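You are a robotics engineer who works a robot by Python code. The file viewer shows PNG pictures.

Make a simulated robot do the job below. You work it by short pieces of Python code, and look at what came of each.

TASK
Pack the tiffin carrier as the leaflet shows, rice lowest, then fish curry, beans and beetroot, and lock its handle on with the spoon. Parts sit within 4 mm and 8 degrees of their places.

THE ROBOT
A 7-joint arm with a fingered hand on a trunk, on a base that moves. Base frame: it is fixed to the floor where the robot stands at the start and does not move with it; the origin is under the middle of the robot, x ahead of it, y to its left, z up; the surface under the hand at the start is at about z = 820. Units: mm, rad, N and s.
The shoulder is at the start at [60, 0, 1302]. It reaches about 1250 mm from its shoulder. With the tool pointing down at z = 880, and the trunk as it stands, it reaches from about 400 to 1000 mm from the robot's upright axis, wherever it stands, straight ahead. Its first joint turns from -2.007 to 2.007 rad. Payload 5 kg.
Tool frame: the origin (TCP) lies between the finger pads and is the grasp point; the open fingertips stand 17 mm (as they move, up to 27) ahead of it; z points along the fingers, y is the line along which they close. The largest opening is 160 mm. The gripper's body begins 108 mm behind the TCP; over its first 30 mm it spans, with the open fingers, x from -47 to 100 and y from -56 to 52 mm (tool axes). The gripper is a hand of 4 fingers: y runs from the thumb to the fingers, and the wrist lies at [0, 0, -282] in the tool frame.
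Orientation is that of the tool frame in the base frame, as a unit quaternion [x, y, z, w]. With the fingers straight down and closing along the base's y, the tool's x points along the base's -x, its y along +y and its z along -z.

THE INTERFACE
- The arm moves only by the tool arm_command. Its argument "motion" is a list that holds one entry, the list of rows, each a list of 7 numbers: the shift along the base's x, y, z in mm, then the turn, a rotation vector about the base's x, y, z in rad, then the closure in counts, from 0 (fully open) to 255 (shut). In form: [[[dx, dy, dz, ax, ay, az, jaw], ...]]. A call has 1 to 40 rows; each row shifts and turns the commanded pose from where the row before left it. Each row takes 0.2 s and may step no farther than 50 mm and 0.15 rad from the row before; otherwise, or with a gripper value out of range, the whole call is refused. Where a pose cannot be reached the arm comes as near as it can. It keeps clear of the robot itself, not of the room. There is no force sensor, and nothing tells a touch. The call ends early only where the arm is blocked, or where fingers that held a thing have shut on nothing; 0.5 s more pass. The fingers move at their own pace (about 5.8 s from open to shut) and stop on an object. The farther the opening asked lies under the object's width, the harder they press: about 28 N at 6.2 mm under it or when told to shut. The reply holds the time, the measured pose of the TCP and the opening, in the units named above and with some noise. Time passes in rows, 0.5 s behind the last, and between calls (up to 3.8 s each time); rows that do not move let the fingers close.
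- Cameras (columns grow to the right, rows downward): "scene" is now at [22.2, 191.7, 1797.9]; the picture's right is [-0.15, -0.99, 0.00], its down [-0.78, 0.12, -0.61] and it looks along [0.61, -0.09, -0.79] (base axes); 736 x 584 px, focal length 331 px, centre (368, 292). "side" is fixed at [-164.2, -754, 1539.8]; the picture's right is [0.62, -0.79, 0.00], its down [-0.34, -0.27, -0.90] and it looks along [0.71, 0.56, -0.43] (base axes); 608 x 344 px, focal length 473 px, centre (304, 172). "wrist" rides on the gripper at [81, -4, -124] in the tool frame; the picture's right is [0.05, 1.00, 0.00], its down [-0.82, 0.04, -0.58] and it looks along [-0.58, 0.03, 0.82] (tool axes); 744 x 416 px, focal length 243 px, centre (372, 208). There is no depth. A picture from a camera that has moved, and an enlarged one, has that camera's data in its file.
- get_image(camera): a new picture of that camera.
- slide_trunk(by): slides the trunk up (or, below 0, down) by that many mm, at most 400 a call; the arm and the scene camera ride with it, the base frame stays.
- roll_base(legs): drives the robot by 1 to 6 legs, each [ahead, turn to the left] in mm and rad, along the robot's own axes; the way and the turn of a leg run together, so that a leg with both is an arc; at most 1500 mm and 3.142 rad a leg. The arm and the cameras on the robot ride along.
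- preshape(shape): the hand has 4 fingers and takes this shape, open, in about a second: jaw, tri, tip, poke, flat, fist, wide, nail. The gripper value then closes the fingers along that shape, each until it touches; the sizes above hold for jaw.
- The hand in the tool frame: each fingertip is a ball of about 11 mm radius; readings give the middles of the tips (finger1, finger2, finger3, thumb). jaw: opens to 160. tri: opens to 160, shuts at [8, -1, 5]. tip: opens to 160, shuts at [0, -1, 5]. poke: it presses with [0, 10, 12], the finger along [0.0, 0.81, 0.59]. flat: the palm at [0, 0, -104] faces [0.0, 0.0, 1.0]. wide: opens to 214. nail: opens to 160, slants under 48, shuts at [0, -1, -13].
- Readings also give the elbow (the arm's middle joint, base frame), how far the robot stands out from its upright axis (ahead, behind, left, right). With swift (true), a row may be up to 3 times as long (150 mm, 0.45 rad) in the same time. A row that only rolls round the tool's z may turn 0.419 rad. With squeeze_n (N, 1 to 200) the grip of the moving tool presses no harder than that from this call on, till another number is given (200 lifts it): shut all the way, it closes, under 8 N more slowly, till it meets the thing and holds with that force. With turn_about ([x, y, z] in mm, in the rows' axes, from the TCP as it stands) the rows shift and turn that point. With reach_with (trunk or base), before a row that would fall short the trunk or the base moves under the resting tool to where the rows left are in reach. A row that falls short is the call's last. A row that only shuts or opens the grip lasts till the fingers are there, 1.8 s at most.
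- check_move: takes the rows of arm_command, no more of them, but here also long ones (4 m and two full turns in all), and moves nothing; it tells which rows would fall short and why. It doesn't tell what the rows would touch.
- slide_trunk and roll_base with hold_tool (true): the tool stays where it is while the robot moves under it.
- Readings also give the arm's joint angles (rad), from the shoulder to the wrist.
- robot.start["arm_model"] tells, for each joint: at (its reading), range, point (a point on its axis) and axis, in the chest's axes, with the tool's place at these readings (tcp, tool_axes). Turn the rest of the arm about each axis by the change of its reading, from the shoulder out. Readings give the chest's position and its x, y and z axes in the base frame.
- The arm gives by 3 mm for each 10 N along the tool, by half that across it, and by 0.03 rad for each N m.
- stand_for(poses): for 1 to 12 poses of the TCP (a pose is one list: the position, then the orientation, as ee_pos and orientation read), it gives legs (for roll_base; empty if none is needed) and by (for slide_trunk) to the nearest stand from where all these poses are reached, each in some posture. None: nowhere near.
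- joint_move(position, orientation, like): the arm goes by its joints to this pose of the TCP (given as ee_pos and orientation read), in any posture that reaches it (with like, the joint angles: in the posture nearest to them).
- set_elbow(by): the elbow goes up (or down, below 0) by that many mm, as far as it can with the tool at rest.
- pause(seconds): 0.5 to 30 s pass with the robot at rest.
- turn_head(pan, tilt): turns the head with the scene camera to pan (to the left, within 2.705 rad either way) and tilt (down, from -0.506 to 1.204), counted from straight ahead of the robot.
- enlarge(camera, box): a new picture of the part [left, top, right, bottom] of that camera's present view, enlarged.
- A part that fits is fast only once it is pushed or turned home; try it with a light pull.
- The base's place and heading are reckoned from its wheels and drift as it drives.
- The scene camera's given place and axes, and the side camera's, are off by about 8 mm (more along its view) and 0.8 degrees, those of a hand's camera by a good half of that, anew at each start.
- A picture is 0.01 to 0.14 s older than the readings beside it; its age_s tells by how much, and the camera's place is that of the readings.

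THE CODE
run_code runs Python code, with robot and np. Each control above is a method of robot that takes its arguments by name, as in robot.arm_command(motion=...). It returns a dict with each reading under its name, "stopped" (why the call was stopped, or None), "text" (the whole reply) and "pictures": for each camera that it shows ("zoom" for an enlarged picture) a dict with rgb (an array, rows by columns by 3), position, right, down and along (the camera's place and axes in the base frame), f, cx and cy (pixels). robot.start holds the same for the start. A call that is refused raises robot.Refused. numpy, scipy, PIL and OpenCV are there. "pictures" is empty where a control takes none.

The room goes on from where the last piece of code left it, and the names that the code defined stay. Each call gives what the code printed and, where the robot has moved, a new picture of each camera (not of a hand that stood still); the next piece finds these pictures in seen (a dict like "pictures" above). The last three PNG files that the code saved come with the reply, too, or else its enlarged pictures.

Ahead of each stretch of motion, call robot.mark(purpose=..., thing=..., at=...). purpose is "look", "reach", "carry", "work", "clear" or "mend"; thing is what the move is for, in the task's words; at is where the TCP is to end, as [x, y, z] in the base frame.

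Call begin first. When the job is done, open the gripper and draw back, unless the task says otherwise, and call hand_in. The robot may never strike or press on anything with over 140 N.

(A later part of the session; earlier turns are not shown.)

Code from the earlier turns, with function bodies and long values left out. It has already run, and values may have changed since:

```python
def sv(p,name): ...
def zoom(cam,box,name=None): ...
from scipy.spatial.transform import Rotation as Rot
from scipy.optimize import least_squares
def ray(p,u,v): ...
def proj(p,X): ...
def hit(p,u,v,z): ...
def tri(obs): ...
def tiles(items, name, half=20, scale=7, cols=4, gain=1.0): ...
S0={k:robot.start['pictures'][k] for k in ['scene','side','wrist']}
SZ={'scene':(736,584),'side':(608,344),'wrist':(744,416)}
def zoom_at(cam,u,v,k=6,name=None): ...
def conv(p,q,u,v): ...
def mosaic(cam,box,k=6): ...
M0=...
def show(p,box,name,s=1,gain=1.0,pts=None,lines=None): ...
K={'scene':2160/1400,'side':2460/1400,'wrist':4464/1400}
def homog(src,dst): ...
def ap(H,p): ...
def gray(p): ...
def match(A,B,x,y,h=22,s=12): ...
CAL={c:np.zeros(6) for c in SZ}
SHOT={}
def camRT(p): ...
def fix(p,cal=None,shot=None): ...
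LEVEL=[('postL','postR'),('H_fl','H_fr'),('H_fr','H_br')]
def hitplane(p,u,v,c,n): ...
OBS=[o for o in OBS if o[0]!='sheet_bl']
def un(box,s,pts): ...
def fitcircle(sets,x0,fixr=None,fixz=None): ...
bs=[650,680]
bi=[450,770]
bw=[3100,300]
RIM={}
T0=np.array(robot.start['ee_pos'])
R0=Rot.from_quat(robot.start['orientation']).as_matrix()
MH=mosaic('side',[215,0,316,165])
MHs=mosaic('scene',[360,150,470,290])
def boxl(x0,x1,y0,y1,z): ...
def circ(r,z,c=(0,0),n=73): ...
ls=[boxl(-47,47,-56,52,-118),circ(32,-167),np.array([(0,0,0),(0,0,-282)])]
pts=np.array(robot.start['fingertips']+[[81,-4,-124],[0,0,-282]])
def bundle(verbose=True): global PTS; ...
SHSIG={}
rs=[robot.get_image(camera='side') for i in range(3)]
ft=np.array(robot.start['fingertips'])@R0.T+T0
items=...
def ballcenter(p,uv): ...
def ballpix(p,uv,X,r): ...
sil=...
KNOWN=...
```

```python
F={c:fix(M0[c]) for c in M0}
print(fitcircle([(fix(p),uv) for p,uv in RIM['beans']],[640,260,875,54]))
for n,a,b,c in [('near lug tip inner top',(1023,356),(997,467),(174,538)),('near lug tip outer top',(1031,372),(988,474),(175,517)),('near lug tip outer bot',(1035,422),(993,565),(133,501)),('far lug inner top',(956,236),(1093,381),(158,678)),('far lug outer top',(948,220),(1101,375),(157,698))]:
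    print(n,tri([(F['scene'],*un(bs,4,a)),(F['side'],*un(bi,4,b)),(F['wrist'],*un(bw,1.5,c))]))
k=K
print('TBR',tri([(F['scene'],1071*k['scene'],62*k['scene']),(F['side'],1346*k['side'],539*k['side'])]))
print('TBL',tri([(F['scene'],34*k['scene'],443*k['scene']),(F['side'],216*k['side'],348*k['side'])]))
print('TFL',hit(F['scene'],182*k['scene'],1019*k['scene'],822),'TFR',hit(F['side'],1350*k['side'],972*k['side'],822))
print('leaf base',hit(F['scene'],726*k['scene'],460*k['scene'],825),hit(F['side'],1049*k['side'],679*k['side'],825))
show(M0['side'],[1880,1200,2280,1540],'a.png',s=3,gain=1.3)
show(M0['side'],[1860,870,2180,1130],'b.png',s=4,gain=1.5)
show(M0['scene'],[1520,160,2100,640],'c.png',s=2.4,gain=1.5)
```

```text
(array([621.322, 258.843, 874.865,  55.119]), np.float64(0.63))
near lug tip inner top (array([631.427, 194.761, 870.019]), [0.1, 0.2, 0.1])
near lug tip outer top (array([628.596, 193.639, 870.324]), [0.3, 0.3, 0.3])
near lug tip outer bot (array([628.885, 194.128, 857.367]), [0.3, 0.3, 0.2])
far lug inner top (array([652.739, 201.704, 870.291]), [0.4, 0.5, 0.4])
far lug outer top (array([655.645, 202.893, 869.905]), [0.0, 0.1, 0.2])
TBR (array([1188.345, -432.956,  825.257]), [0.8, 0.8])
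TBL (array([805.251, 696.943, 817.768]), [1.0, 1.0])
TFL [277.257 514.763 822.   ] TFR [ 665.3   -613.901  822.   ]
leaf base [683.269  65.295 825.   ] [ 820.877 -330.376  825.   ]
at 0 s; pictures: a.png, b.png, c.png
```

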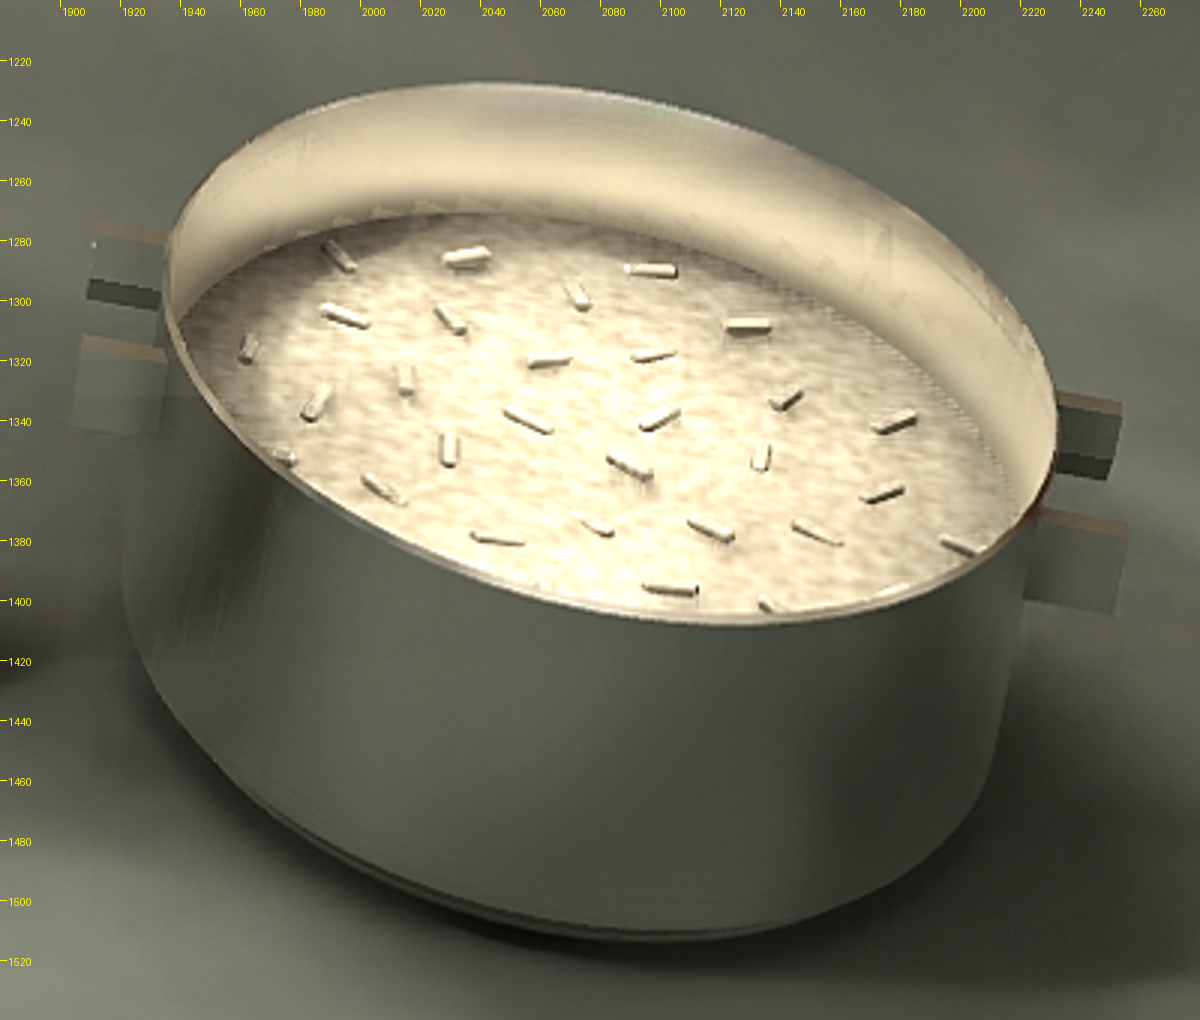

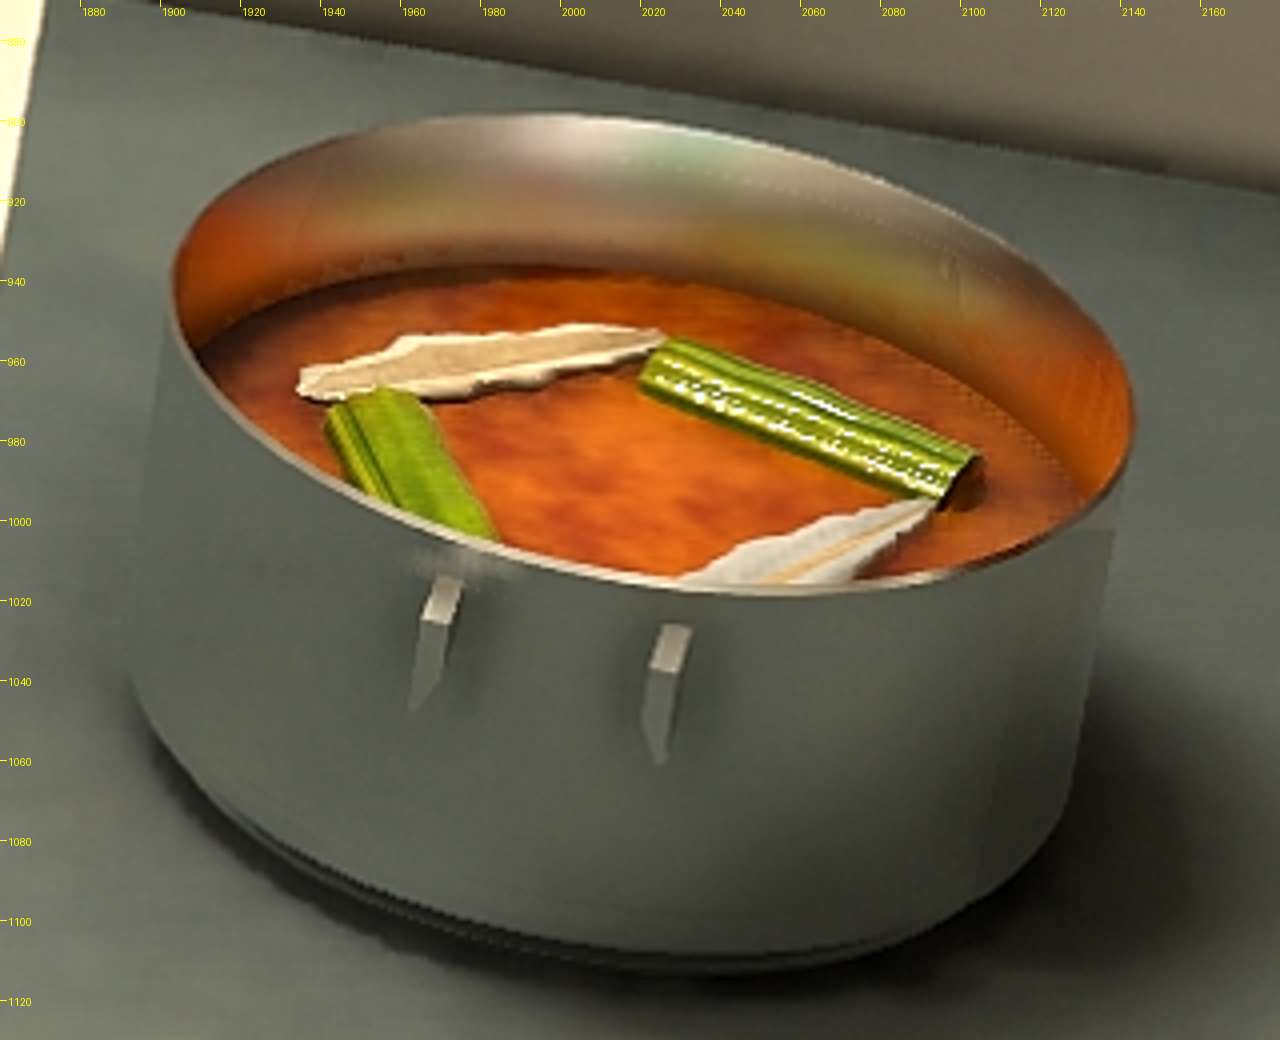

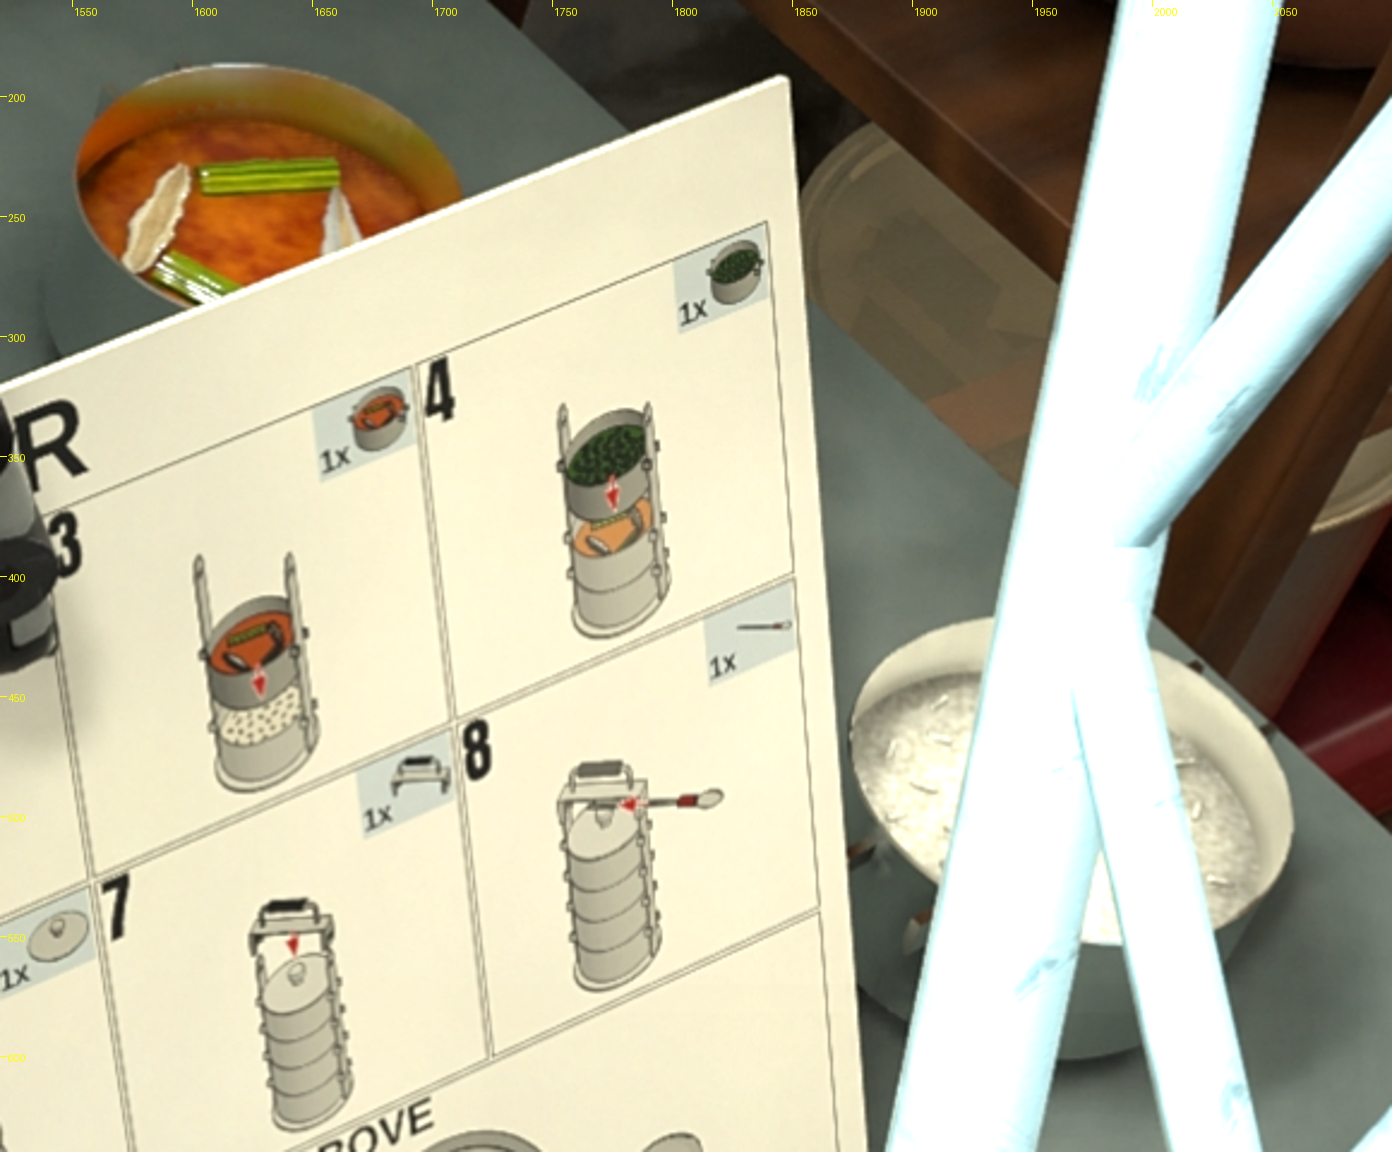

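```python
from scipy.ndimage import map_coordinates
RIM['rice']=[(M0['side'],un([1880,1200],3,[(490,81),(300,113),(200,186),(163,290),(230,432),(400,550),(600,615),(740,627),(950,582),(1058,430),(980,262),(760,131)])),
 (M0['scene'],un([1520,160],2.4,[(850,738),(880,660),(980,618),(1200,675),(1294,815),(1240,917),(1100,944),(900,853)]))]
RIM['curry']=[(M0['side'],un([1860,870],4,[(540,112),(300,153),(170,285),(250,436),(500,558),(780,597),(1020,554),(1137,415),(1020,247),(800,150)])),
 (M0['scene'],un([1520,160],2.4,[(75,178),(120,94),(240,62),(380,100),(460,190),(150,292)]))]
for n,x0 in [('rice',[740,-480,875,55]),('curry',[1040,-330,875,55])]:
    print(n,fitcircle([(fix(p),uv) for p,uv in RIM[n]],x0))
def snap(p,x,w=3,n=72,minq=4):
    # outermost strong edge near the projected circle
    f=fix(p); t=np.linspace(0,2*np.pi,n,endpoint=False)
    C=lambda t:np.c_[x[0]+x[3]*np.cos(t),x[1]+x[3]*np.sin(t),np.full(len(t),x[2])]
    a=proj(f,C(t)); tg=proj(f,C(t+.01))-a; nr=np.c_[tg[:,1],-tg[:,0]]; nr/=np.linalg.norm(nr,axis=1)[:,None]
    nr*=np.sign(((a-a.mean(0))*nr).sum(1))[:,None]
    s=np.arange(-w,w+.01,.25); im=np.asarray(p['rgb']).astype(np.float32); out=[]
    for q,d in zip(a,nr):
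        if not(w+2<q[0]<im.shape[1]-w-2 and w+2<q[1]<im.shape[0]-w-2): continue
        pr=np.mean([[map_coordinates(im[...,c],[q[1]-.5+s*d[1]+k*d[0],q[0]-.5+s*d[0]-k*d[1]],order=1) for c in range(3)] for k in(-1,0,1)],0)
        g=np.linalg.norm(pr[:,4:]-pr[:,:-4],axis=0); i=g.argmax()
        if 0<i<len(g)-1 and g[i]>minq: out.append(q+d*s[i+2])
    return np.array(out)
x,_=fitcircle([(fix(p),uv) for p,uv in RIM['beans']],[640,260,875,54])
for p,uv in RIM['beans']:
    f=fix(p); print([round(float(np.hypot(*(hit(f,u,v,x[2])[:2]-x[:2]))-x[3]),1) for u,v in uv])
show(M0['scene'],[180,560,780,1030],'a.png',s=2.4,gain=1.7)
show(M0['side'],[190,610,510,900],'b.png',s=4,gain=1.7)
show(M0['side'],[600,710,840,860],'c.png',s=5,gain=1.7)
```

```text
rice (array([ 735.915, -469.591,  877.308,   55.735]), np.float64(0.49))
curry (array([ 977.48 , -335.345,  877.178,   55.794]), np.float64(0.75))
[0.3, 0.0, -1.7, -0.1, 0.8, 0.8, 0.5, 0.2, 0.3, -0.1, -0.6, 0.2]
[1.2, 0.9, 0.6, -0.5, 0.0, 0.1, 1.0, 0.4, -0.2, 0.1, 0.3, 0.3]
[-0.8, -1.4, -0.6, -0.2, 0.2, -1.0, -0.3, -0.1, 0.0, -0.4]
at 0 s; pictures: a.png, b.png, c.png
```

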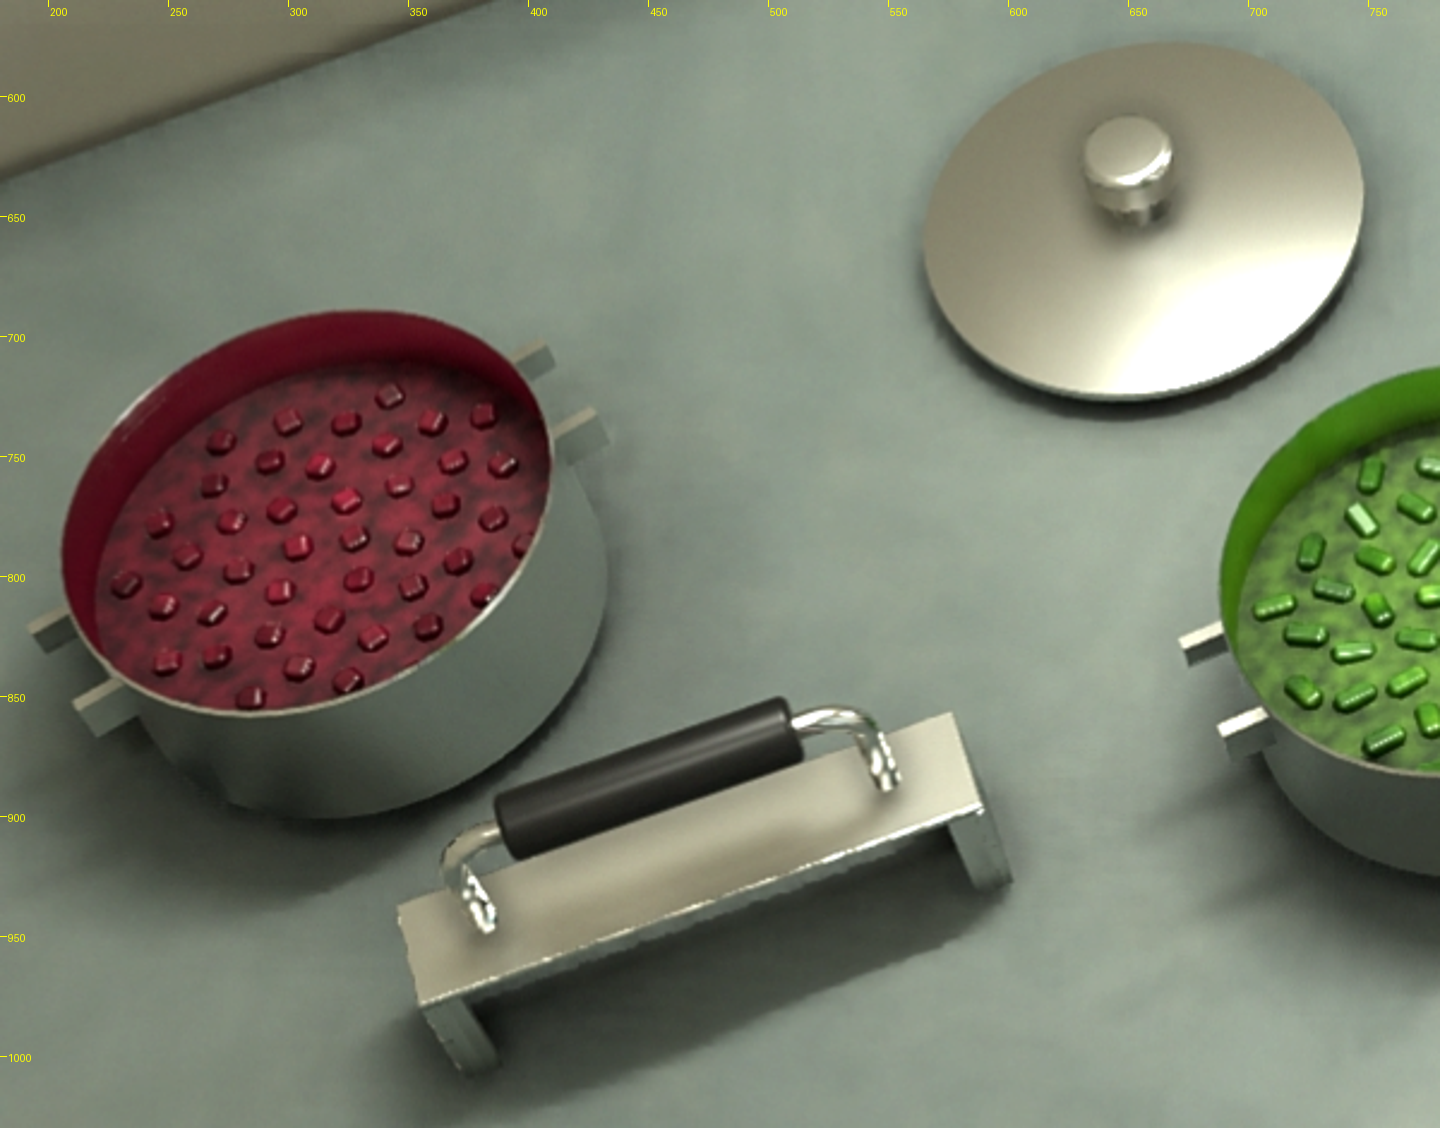

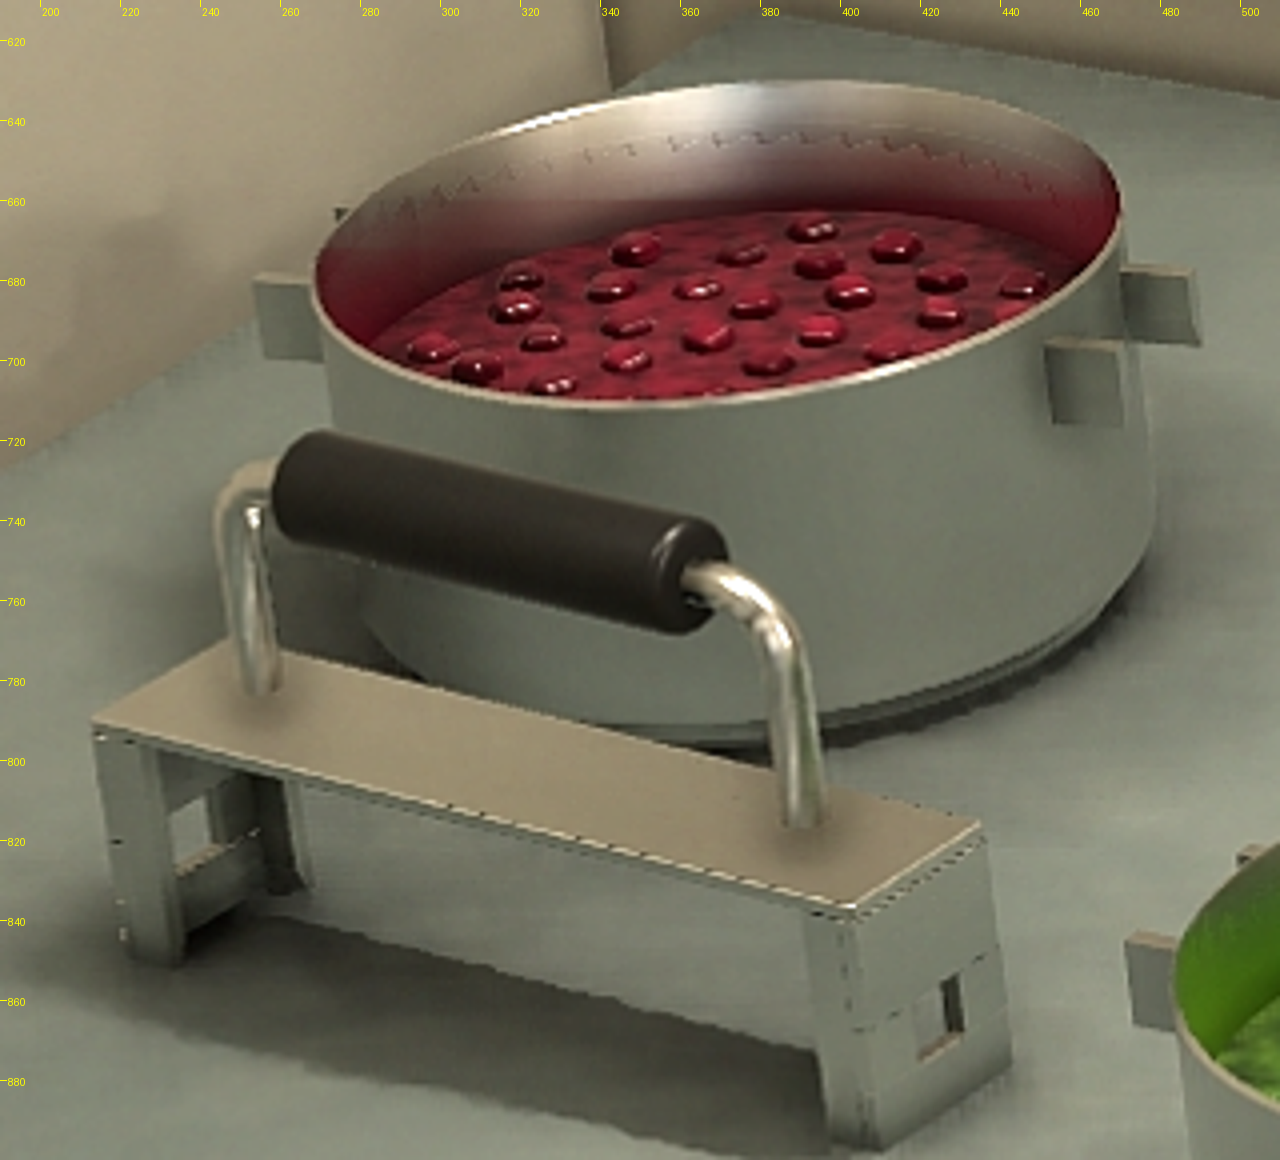

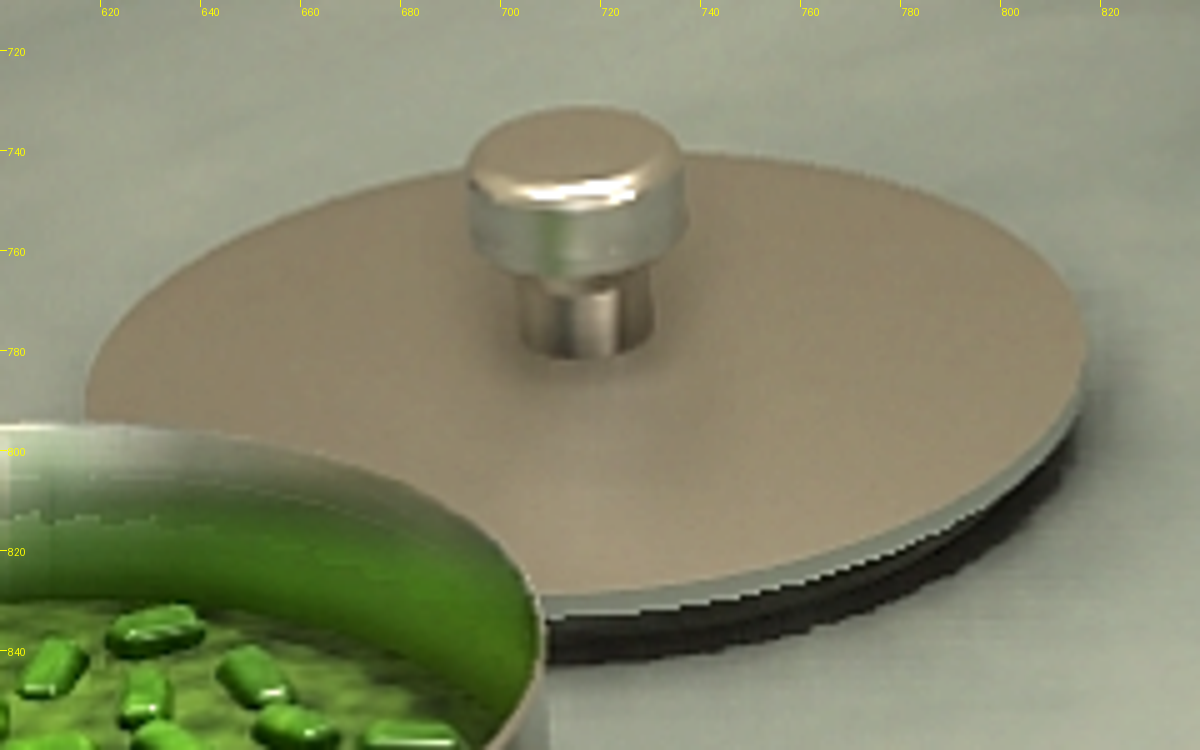

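```python
b1=[180,560];b2=[190,610];b3=[600,710]
RIM['beet']=[(M0['scene'],un(b1,2.4,[(360,309),(200,357),(100,445),(61,550),(120,680),(250,717),(420,670),(530,560),(553,460),(490,345)])),
 (M0['side'],un(b2,4,[(820,79),(600,101),(400,180),(309,282),(400,374),(630,411),(900,374),(1125,210),(1040,117)]))]
TIN={}
for n,x0 in [('rice',[740,-480,875,55]),('curry',[1040,-330,875,55]),('beans',[640,260,875,54]),('beet',[700,540,875,55])]:
    x,e=fitcircle([(fix(p),uv) for p,uv in RIM[n]],x0); TIN[n]=x; print(n,x,e)
PAR={'rimz':np.array([876.]),'rimr':np.array([55.4])}
for n in TIN: PAR[n]=TIN[n][:2].copy()
def hits(p,uv,z):
    uv=np.atleast_2d(uv); D=p['along']+np.outer((uv[:,0]-p['cx'])/p['f'],p['right'])+np.outer((uv[:,1]-p['cy'])/p['f'],p['down'])
    return p['position']+D*((z-p['position'][2])/D[:,2])[:,None]
def rimres(par,fx,X):
    return np.concatenate([(np.linalg.norm(hits(fx(p),uv,par['rimz'][0])[:,:2]-par[n],axis=1)-par['rimr'][0])/0.6 for n in RIM for p,uv in RIM[n]])
EXTRA=[rimres]
def bundle(verbose=True):
    global PTS
    from collections import Counter
    cnt=Counter(o[0] for o in OBS)
    names=sorted(n for n in cnt if cnt[n]>1); ni={n:i for i,n in enumerate(names)}
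    obs=[o for o in OBS if o[0] in ni]
    pics={}
    for o in obs: pics.setdefault(id(o[1]),[o[1],[]])[1].append(o)
    shots=sorted({p['shot'] for p in [q for q,_ in pics.values()]+[q for n in RIM for q,_ in RIM[n]]+[k[1] for k in KNOWN] if p['cam']!='side'})
    X0=np.array([tri([(fix(o[1]),o[2],o[3]) for o in obs if o[0]==n])[0] for n in names])
    cams=list(SZ); ns=len(shots); pk=list(PAR); po=np.cumsum([0]+[len(PAR[k]) for k in pk])+18+6*ns
    pri={'scene':np.array([6,6,10,12,12,12.]),'side':np.array([6,6,10,12,12,12.]),'wrist':np.array([3.5,3.5,6,7,7,7.])}
    G=[(p,np.array([ni[o[0]] for o in os]),np.array([o[2:4] for o in os]),np.array([o[4] for o in os])) for p,os in pics.values()]
    def unpack(x): return {c:x[6*i:6*i+6] for i,c in enumerate(cams)},{s:x[18+6*i:24+6*i] for i,s in enumerate(shots)},{k:x[po[i]:po[i+1]] for i,k in enumerate(pk)},x[po[-1]:].reshape(-1,3)
    cache={}
    def res(x):
        cal,sh,par,X=unpack(x); r=[]
        def fx(p):
            key=(cal[p['cam']]+sh.get(p.get('shot'),0)).tobytes(); c=cache.get(id(p))
            if c is None or c[0]!=key: c=cache[id(p)]=(key,fix(p,cal,sh))
            return c[1]
        for p,ii,uv,sg in G: r.append(((proj(fx(p),X[ii])-uv)/sg[:,None]).ravel())
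        r+=[cal[c]/pri[c] for c in cams]+[sh[s]/SHSIG.get(s,np.array([.3,.3,.3,1.5,1.5,1.5])) for s in shots]
        r.append(np.array([(X[ni[a],2]-X[ni[b],2])/0.2 for a,b in LEVEL if a in ni and b in ni]))
        for Xk,p,u,v,sg in KNOWN: r.append((proj(fx(p),Xk)[0]-(u,v))/np.array(sg))
        for f in EXTRA: r.append(f(par,fx,lambda n:X[ni[n]]))
        return np.concatenate(r)
    x0=np.concatenate([CAL[c] for c in cams]+[SHOT.get(s,np.zeros(6)) for s in shots]+[PAR[k] for k in pk]+[X0.ravel()])
    s=least_squares(res,x0,loss='soft_l1',f_scale=2.0,max_nfev=30)
    cal,sh,par,X=unpack(s.x); CAL.update(cal); SHOT.update(sh); PAR.update(par); PTS={n:X[ni[n]] for n in names}
    sd=np.sqrt(np.diag(np.linalg.inv(s.jac.T@s.jac))); sc,_,sp,sX=unpack(sd)
    if verbose:
        for c in cams: print(c,CAL[c].round(1),'+-',sc[c].round(1))
        for k in shots: print(' ',k,SHOT[k].round(1))
        for p,ii,uv,sg in G:
            e=np.linalg.norm(proj(fix(p),X[ii])-uv,axis=1); print(p['shot'],len(ii),'rms',np.sqrt((e**2).mean()).round(2),'max',names[ii[e.argmax()]],e.max().round(1))
        for Xk,p,u,v,sg in KNOWN: print('known',p['shot'],(proj(fix(p),Xk)[0]-(u,v)).round(1),end='; ')
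        print()
        for k in pk: print(k,PAR[k].round(2),sp[k].round(1))
        for n in names:
            if not(n[0] in 'LQ' and n[1:].isdigit()): print(n,PTS[n].round(1),sX[ni[n]].round(1))
bundle()
F={c:fix(M0[c]) for c in M0}; zr=PAR['rimz'][0]
a=hits(F['side'],un([1880,1200],3,[(96,224),(80,346),(1123,402),(1128,538)]),zr-5); print(a); d=a[2]+a[3]-a[0]-a[1]; print('rice ang',np.degrees(np.arctan2(d[1],d[0])),a.mean(0))
a=hits(F['side'],un([1860,870],4,[(421,621),(680,674)]),zr-5); print(a); d=PAR['curry']-a.mean(0)[:2]; print('curry ang',np.degrees(np.arctan2(d[1],d[0])),np.linalg.norm(d))
a=hits(F['scene'],un(b1,2.4,[(27,624),(77,709),(542,339),(598,414)]),zr-5); print(a); d=a[2]+a[3]-a[0]-a[1]; print('beet ang',np.degrees(np.arctan2(d[1],d[0])),a.mean(0))
print('lid',fitcircle([(F['scene'],un(b1,2.4,[(1180,41),(1000,105),(923,243),(1000,364),(1125,395),(1300,325),(1364,195),(1300,78)])),(F['side'],un(b3,5,[(85,405),(250,232),(900,186),(1087,340),(950,503),(600,594)]))],[767,335,835,55]))
print('handle foot',tri([(F['scene'],*un(b1,2.4,(1012,881))),(F['side'],*un(b2,4,(882,1152)))]),tri([(F['scene'],*un(b1,2.4,(466,1076))),(F['side'],*un(b2,4,(123,954)))]))
print('grip end R',tri([(F['scene'],*un(b1,2.4,(793,724))),(F['side'],*un(b2,4,(692,578)))]))
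```

```text
rice [ 735.915 -469.591  877.308   55.735] 0.49
curry [ 977.48  -335.345  877.178   55.794] 0.75
beans [621.322 258.843 874.865  55.119] 0.63
beet [676.886 518.958 874.238  55.4  ] 0.67
scene [  6.3  -8.5   2.2 -14.6   3.1   0.6] +- [2.3 1.6 3.3 2.2 2.6 2.8]
side [  4.6  -3.7   0.7  -3.4  -5.8 -15.2] +- [3.3 1.4 4.3 1.2 2.7 1.4]
wrist [-5.8  1.4  0.8  2.1 -5.5 -1.7] +- [0.5 0.5 0.6 2.2 2.3 2.8]
  scene0 [ 0.  -0.   0.  -0.2  0.   0. ]
  wrist0 [-0.   0.   0.   0.1 -0.2 -0.1]
scene0 56 rms 0.19 max H_fr 0.9
wrist0 52 rms 0.06 max H_fr 0.2
side0 57 rms 0.19 max H_fl 1.1
known wrist0 [-0.3 -0.7]; known wrist0 [ 0.  -0.1]; known wrist0 [-4.4 -2.6]; known wrist0 [-0.5 14.3]; known side0 [-0.5  1.1]; known side0 [0.2 0. ]; known side0 [-0.1  0. ]; known side0 [ 1.1 -4.9]; known scene0 [-0.   2.4]; known scene0 [0.3 1.8]; 
rimz [875.3] [1.3]
rimr [55.32] [0.2]
rice [ 734.8  -468.56] [1.7 1.8]
curry [ 974.72 -334.65] [2.1 1.7]
beans [620.58 259.67] [1.  1.2]
beet [675.99 519.33] [1.7 2.3]
H_br [610.8 378.  856.6] [1.2 1.7 1.4]
H_fl [553.8 492.2 856.5] [1.6 2.2 1.4]
H_fr [585.1 371.2 856.6] [1.2 1.7 1.4]
knob [765.8 335.5 855.6] [1.7 1.7 1.6]
postL [ 930.9   54.6 1086.8] [1.7 1.1 0.8]
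postR [ 968.   -54.9 1086.8] [1.8 1.1 0.8]
[[ 722.645 -404.211  870.298]
 [ 697.689 -414.36   870.298]
 [ 771.943 -522.221  870.298]
 [ 745.653 -532.726  870.298]]
rice ang -67.63438608410794 [ 734.483 -468.38   870.298]
[[ 908.539 -338.211  870.298]
 [ 916.737 -365.626  870.298]]
curry ang 15.547335386825853 64.44088636436905
[[657.392 581.854 870.298]
 [632.965 568.256 870.298]
 [719.291 470.861 870.298]
 [695.647 456.837 870.298]]
beet ang -60.74524991295814 [676.324 519.452 870.298]
lid (array([765.671, 335.704, 828.786,  54.705]), np.float64(0.36))
handle foot (array([585.42 , 371.638, 820.555]), [0.2, 0.2]) (array([553.845, 492.353, 821.427]), [0.7, 0.7])
grip end R (array([591.017, 405.194, 891.071]), [0.6, 0.6])
at 0 s; pictures: none, as the robot has not moved
```

```python
z1=zoom('scene',[110,210,233,330],'a.png'); z1.update(cam='scene',shot='scene0')
z2=zoom('side',[90,0,220,170],'b.png'); z2.update(cam='side',shot='side0')
z3=zoom('scene',[430,60,736,340],'c.png'); z3.update(cam='scene',shot='scene0')
```

```text
at 0 s; pictures: a.png, b.png, c.png
```

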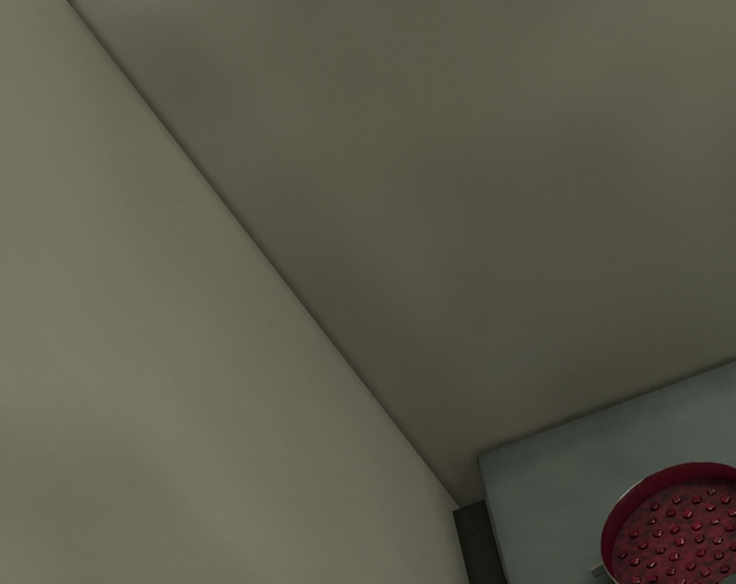

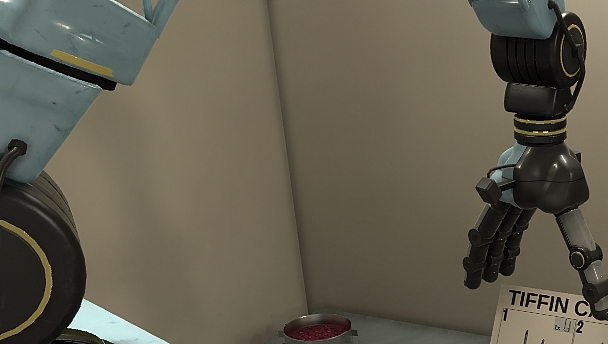

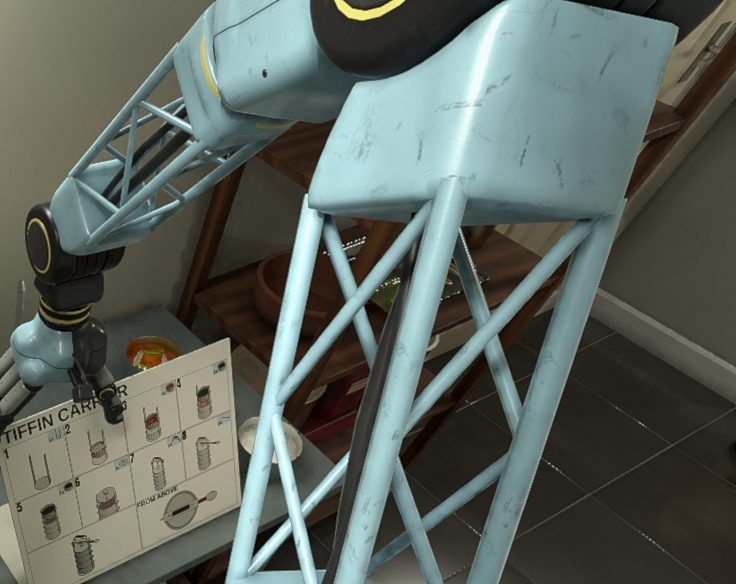

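```python
def vline(obs):
    A=[];b=[]
    for p,u,v in obs:
        o,d=ray(p,u,v); n=np.array([-d[1],d[0]]); n/=np.linalg.norm(n); A.append(n); b.append(n@o[:2])
    x=np.linalg.lstsq(np.array(A),np.array(b),rcond=None)[0]; return x,np.array(A)@x-b
c,e=vline([(fix(z1),68,0),(fix(z1),461,507),(fix(z2),268,0),(fix(z2),308,313)]); print(c,e)
tbr=hit(F['scene'],1071*k['scene'],62*k['scene'],821); tbl=hit(F['scene'],34*k['scene'],443*k['scene'],821)
d=(tbr-tbl)[:2]; d/=np.linalg.norm(d); N=np.array([-d[1],d[0]]); U=d
print(tbr,tbl,np.degrees(np.arctan2(d[1],d[0])))
FC=(PTS['postL']+PTS['postR'])[:2]/2
print('wall',c@N,'table back',tbr[:2]@N,'frame',FC@N,'left wall',c@U,'table left',tbl[:2]@U,'table right',tbr[:2]@U,'frame',FC@U)
for n in TIN: print(n,PAR[n]@N,PAR[n]@U)
LP=np.array([PTS[n] for n in PTS if n[0]=='L' and n[1:].isdigit()]); Lc=LP.mean(0); Ln=np.linalg.svd(LP-Lc)[2][2]
LEAF=np.array([hitplane(F['side'],u*K['side'],v*K['side'],Lc,Ln) for u,v in [(521,308),(1082,392),(1007,830),(447,700)]]);print(LEAF,LEAF[:,:2]@N,LEAF[:,:2]@U)
for c_ in S0: S0[c_].update(cam=c_,shot=c_+'0')
c,e=vline([(fix(z3),185,310),(fix(z3),225,185),(fix(S0['side']),565,10),(fix(S0['side']),523,195)]); print('shelf back leg',c,c@N,c@U,e)
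show(M0['scene'],[420,1030,880,1290],'a.png',s=3,gain=1.5)
show(M0['side'],[130,970,410,1100],'b.png',s=5,gain=1.5)
show(M0['wrist'],[1950,1300,2650,2400],'c.png',s=1.2,gain=1.7)
```

```text
[799.167 729.698] [ 0.025 -0.036  1.916 -1.906]
[1185.134 -431.517  821.   ] [801.414 696.248 821.   ] -71.20923270993057
wall 991.6175891764482 table back 982.9701549343497 frame 898.8167521230091 left wall -433.3838902003688 table left -400.9925857073274 table right 790.2646243069306 frame 305.93563828228406
rice 544.7038464296369 680.2750835652738
curry 814.9754192719698 630.7802123413525
beans 671.1464270876846 -45.93332953933634
beet 807.2450026985746 -273.90662521223084
[[ 644.801   52.393 1084.547]
 [ 780.074 -343.787 1085.123]
 [ 638.334 -392.34   827.495]
 [ 502.794    3.475  826.282]] [627.311 627.759 477.933 477.115] [158.098 576.736 577.045 158.667]
shelf back leg [1193.976 -498.281] 969.8360061085723 856.3189188418393 [-0.52   0.5   -3.02   3.036]
at 0 s; pictures: a.png, b.png, c.png
```

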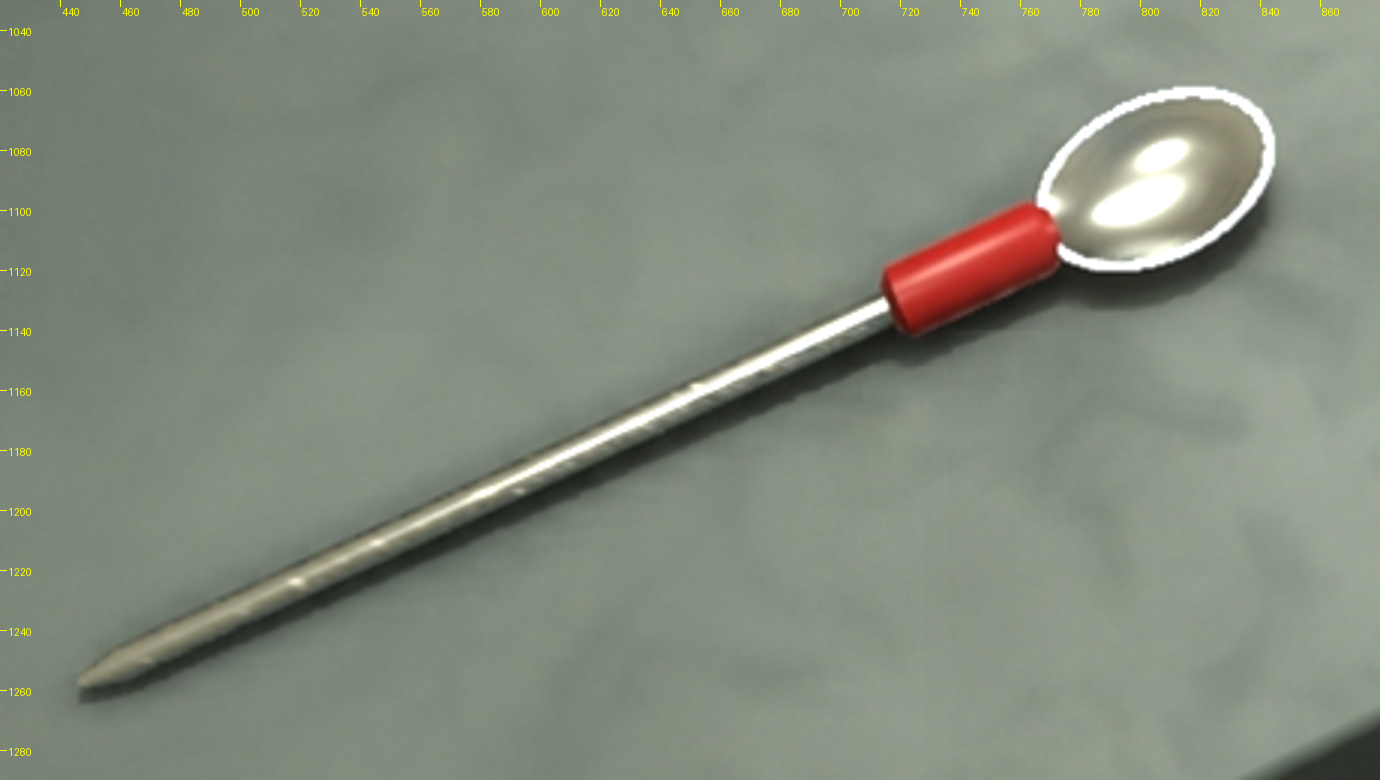

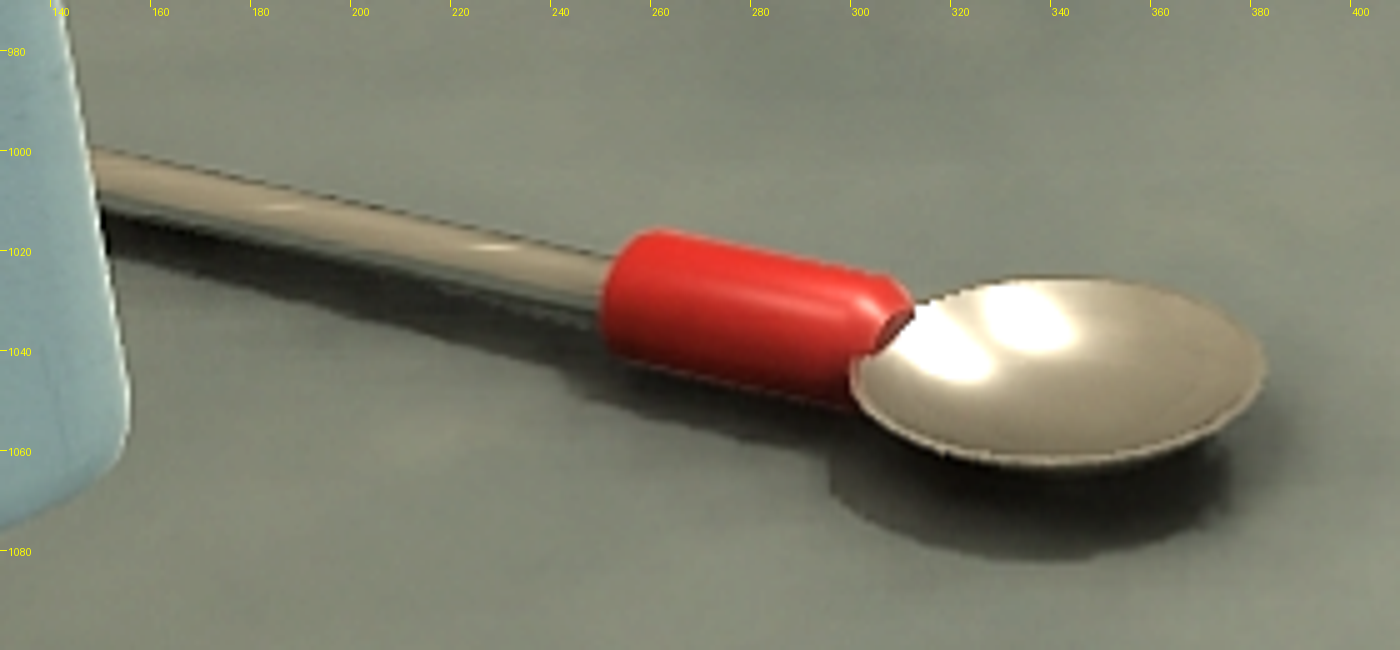

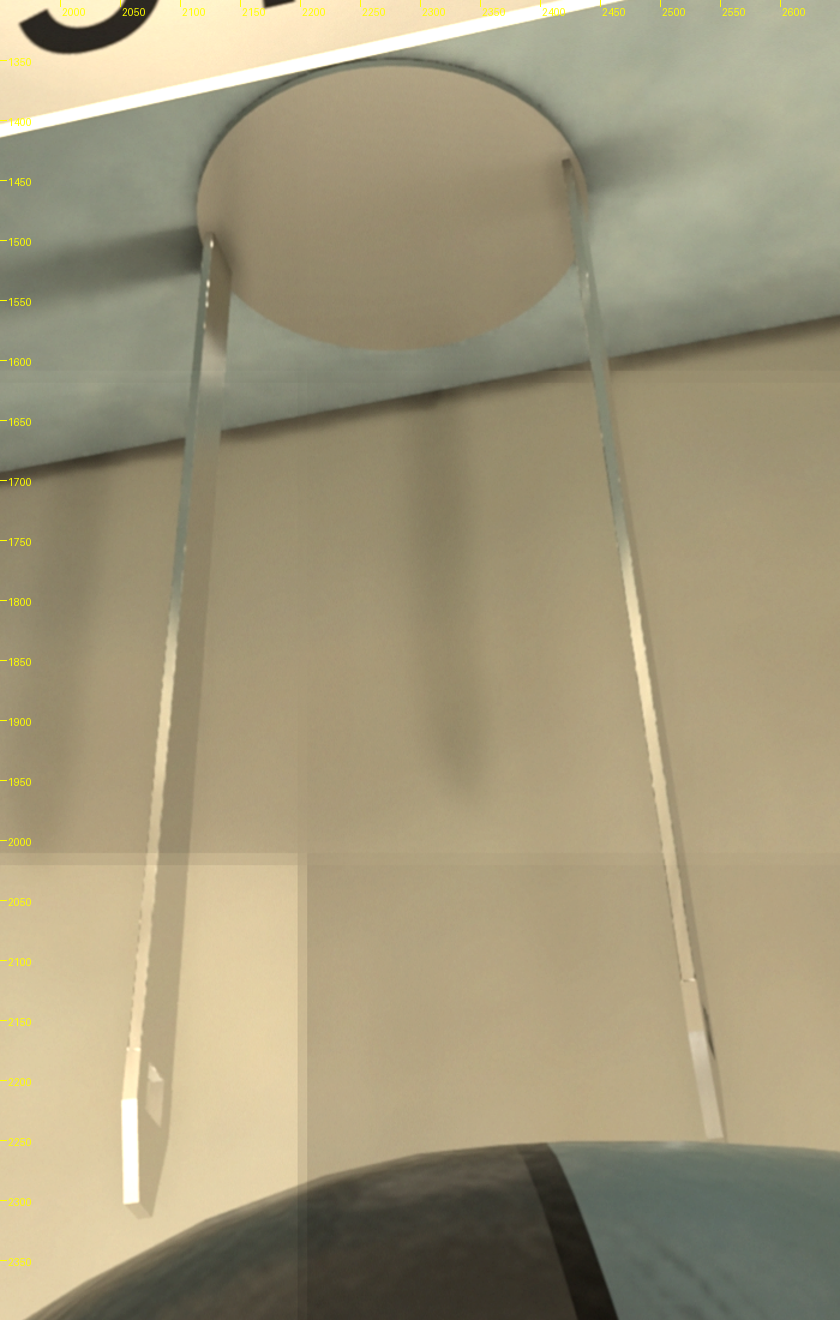

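```python
from scipy.spatial.transform import Slerp
def Rdown(alpha):
    a=np.radians(alpha); x=np.array([np.cos(a),np.sin(a),0]); z=np.array([0,0,-1.]); return Rot.from_matrix(np.stack([x,np.cross(z,x),z],1))
def cnt(w): return float(np.clip(round(255*(1-w/160)),0,255))
CMD={'p':T0.copy(),'R':Rot.from_quat(robot.start['orientation']),'j':0.0}
def rounded(pts,rad):
    pts=[np.array(p,float) for p in pts]; out=[pts[0]]
    rad=[rad]*len(pts) if np.isscalar(rad) else [0]+list(rad)
    for i in range(1,len(pts)-1):
        a,b,c=pts[i-1:i+2]; la,lc=np.linalg.norm(a-b),np.linalg.norm(c-b)
        ra=min(rad[i],la*(1 if i==1 else .5)); rc=min(rad[i],lc*(1 if i==len(pts)-2 else .5))
        p0=b+(a-b)*ra/la; p2=b+(c-b)*rc/lc
        out+=[(1-t)**2*p0+2*t*(1-t)*b+t*t*p2 for t in np.linspace(0,1,20)]
    return np.array(out+[pts[-1]])
def plan(way,R=None,j=None,v=40,acc=9,rad=60,rwin=(0,1),wmax=0.12,jat=0.0,vend=None):
    path=rounded([CMD['p']]+list(way),rad); s=np.r_[0,np.cumsum(np.linalg.norm(np.diff(path,axis=0),axis=1))]; L=s[-1]
    R=CMD['R'] if R is None else R; j=CMD['j'] if j is None else j
    rv=(R*CMD['R'].inv()).as_rotvec()
    for n in range(1,400):
        i=np.arange(n); prof=np.minimum(np.minimum((i+.7)*acc,(n-i-.3)*(vend or acc)),v)
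        if prof.sum()<L: continue
        u=np.r_[0,np.cumsum(prof)]/prof.sum()
        tt=np.arange(n+1.); t0,t1=np.interp(rwin,u,tt)
        w=np.clip((tt-t0)/(t1-t0),0,1); w=0.4*w+0.6*w*w*(3-2*w)
        if np.diff(w).max()*np.linalg.norm(rv)<=wmax: break
    Pp=np.stack([np.interp(u*L,s,path[:,k]) for k in range(3)],1)
    rows=[[*map(float,Pp[i+1]-Pp[i]),*map(float,rv*(w[i+1]-w[i])),float(j if u[i+1]>=jat else CMD['j'])] for i in range(n)]
    return rows
LAST=robot.start; NSH=[0]; LOG=[]
def run(rows,**kw):
    global LAST
    for i in range(0,len(rows),40):
        part=rows[i:i+40]; r=robot.arm_command(motion=[part],**kw); LAST=r; NSH[0]+=1
        for q in part: CMD['p']=CMD['p']+np.array(q[:3]); CMD['R']=Rot.from_rotvec(q[3:6])*CMD['R']; CMD['j']=q[6]
        LOG.append((dict(CMD),{k:v for k,v in r.items() if k!='pictures'}))
        if r['stopped']: print('STOPPED',r['stopped'],r['text']); break
    state(); return r
def state():
    r=LAST; Rm=Rot.from_quat(r['orientation'])
    print('t',r['clock'],'pos',r['ee_pos'],'err',(np.array(r['ee_pos'])-CMD['p']).round(1),'rot err mrad',((Rm*CMD['R'].inv()).as_rotvec()*1000).round(1),'w',r['gripper_width'])
    print(' tips',r['fingertips'],'q',r['joint angles'],'elbow',r['elbow'],'chest',r['chest position'])
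def tag(p,cam): p.update(cam=cam,shot=cam+str(NSH[0])); return p
def look(cam,X,k=6,name=None):
    p=tag(robot.get_image(camera=cam)['pictures'][cam],cam); u,v=proj(fix(p),X)[0]
    return tag(zoom_at(cam,u,v,k,name),cam)
for nm,a,b in [('PIP',(232,1124),(244,1070)),('DIP',(203,1256),(187,1168)),('thPIP',(721,1231),(715,951)),('thDIP',(781,1392),(748,1029))]:
    X,e=tri([(fix(MH),a[0]/1.6,a[1]/1.6),(fix(MHs),b[0]/1.6,b[1]/1.6)]); print(nm,R0.T@(X-T0),e)
rx,ry=PAR['rice']
rows=plan([[622,-50,1150],[rx,ry,1160],[rx,ry,918]],R=Rdown(127.0),j=cnt(132),rad=[40,70],rwin=(0.06,0.7))
print(len(rows)); print(robot.check_move(motion=[rows])['text'])
print(robot.stand_for(poses=[[rx,ry,870,*Rdown(127).as_quat()],[950,0,875,*Rdown(124).as_quat()],[950,0,1160,*Rdown(124).as_quat()],[975,-335,870,*Rdown(210).as_quat()],[676,519,870,*Rdown(134).as_quat()],[1030,-235,1075,*Rdown(109).as_quat()]])['text'])
```

```text
PIP [ 41.14   71.85  -57.887] [0.0, 0.0]
DIP [ 40.13   86.097 -18.427] [0.0, 0.0]
thPIP [ 14.698 -67.988 -55.721] [0.1, 0.1]
thDIP [ 12.002 -85.054 -17.851] [0.1, 0.1]
22
every row is in reach
fingertips at the last pose, as now bent (base frame): [[788.0, -390.0, 912.0], [806.0, -414.0, 912.0], [824.0, -438.0, 912.0], [661.0, -524.0, 915.0]]
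legs: [[0.0, -0.588], [270.4, 0.0], [0.0, 0.588]]
by: 0.0
at 0 s; pictures: scene, wrist, side
```

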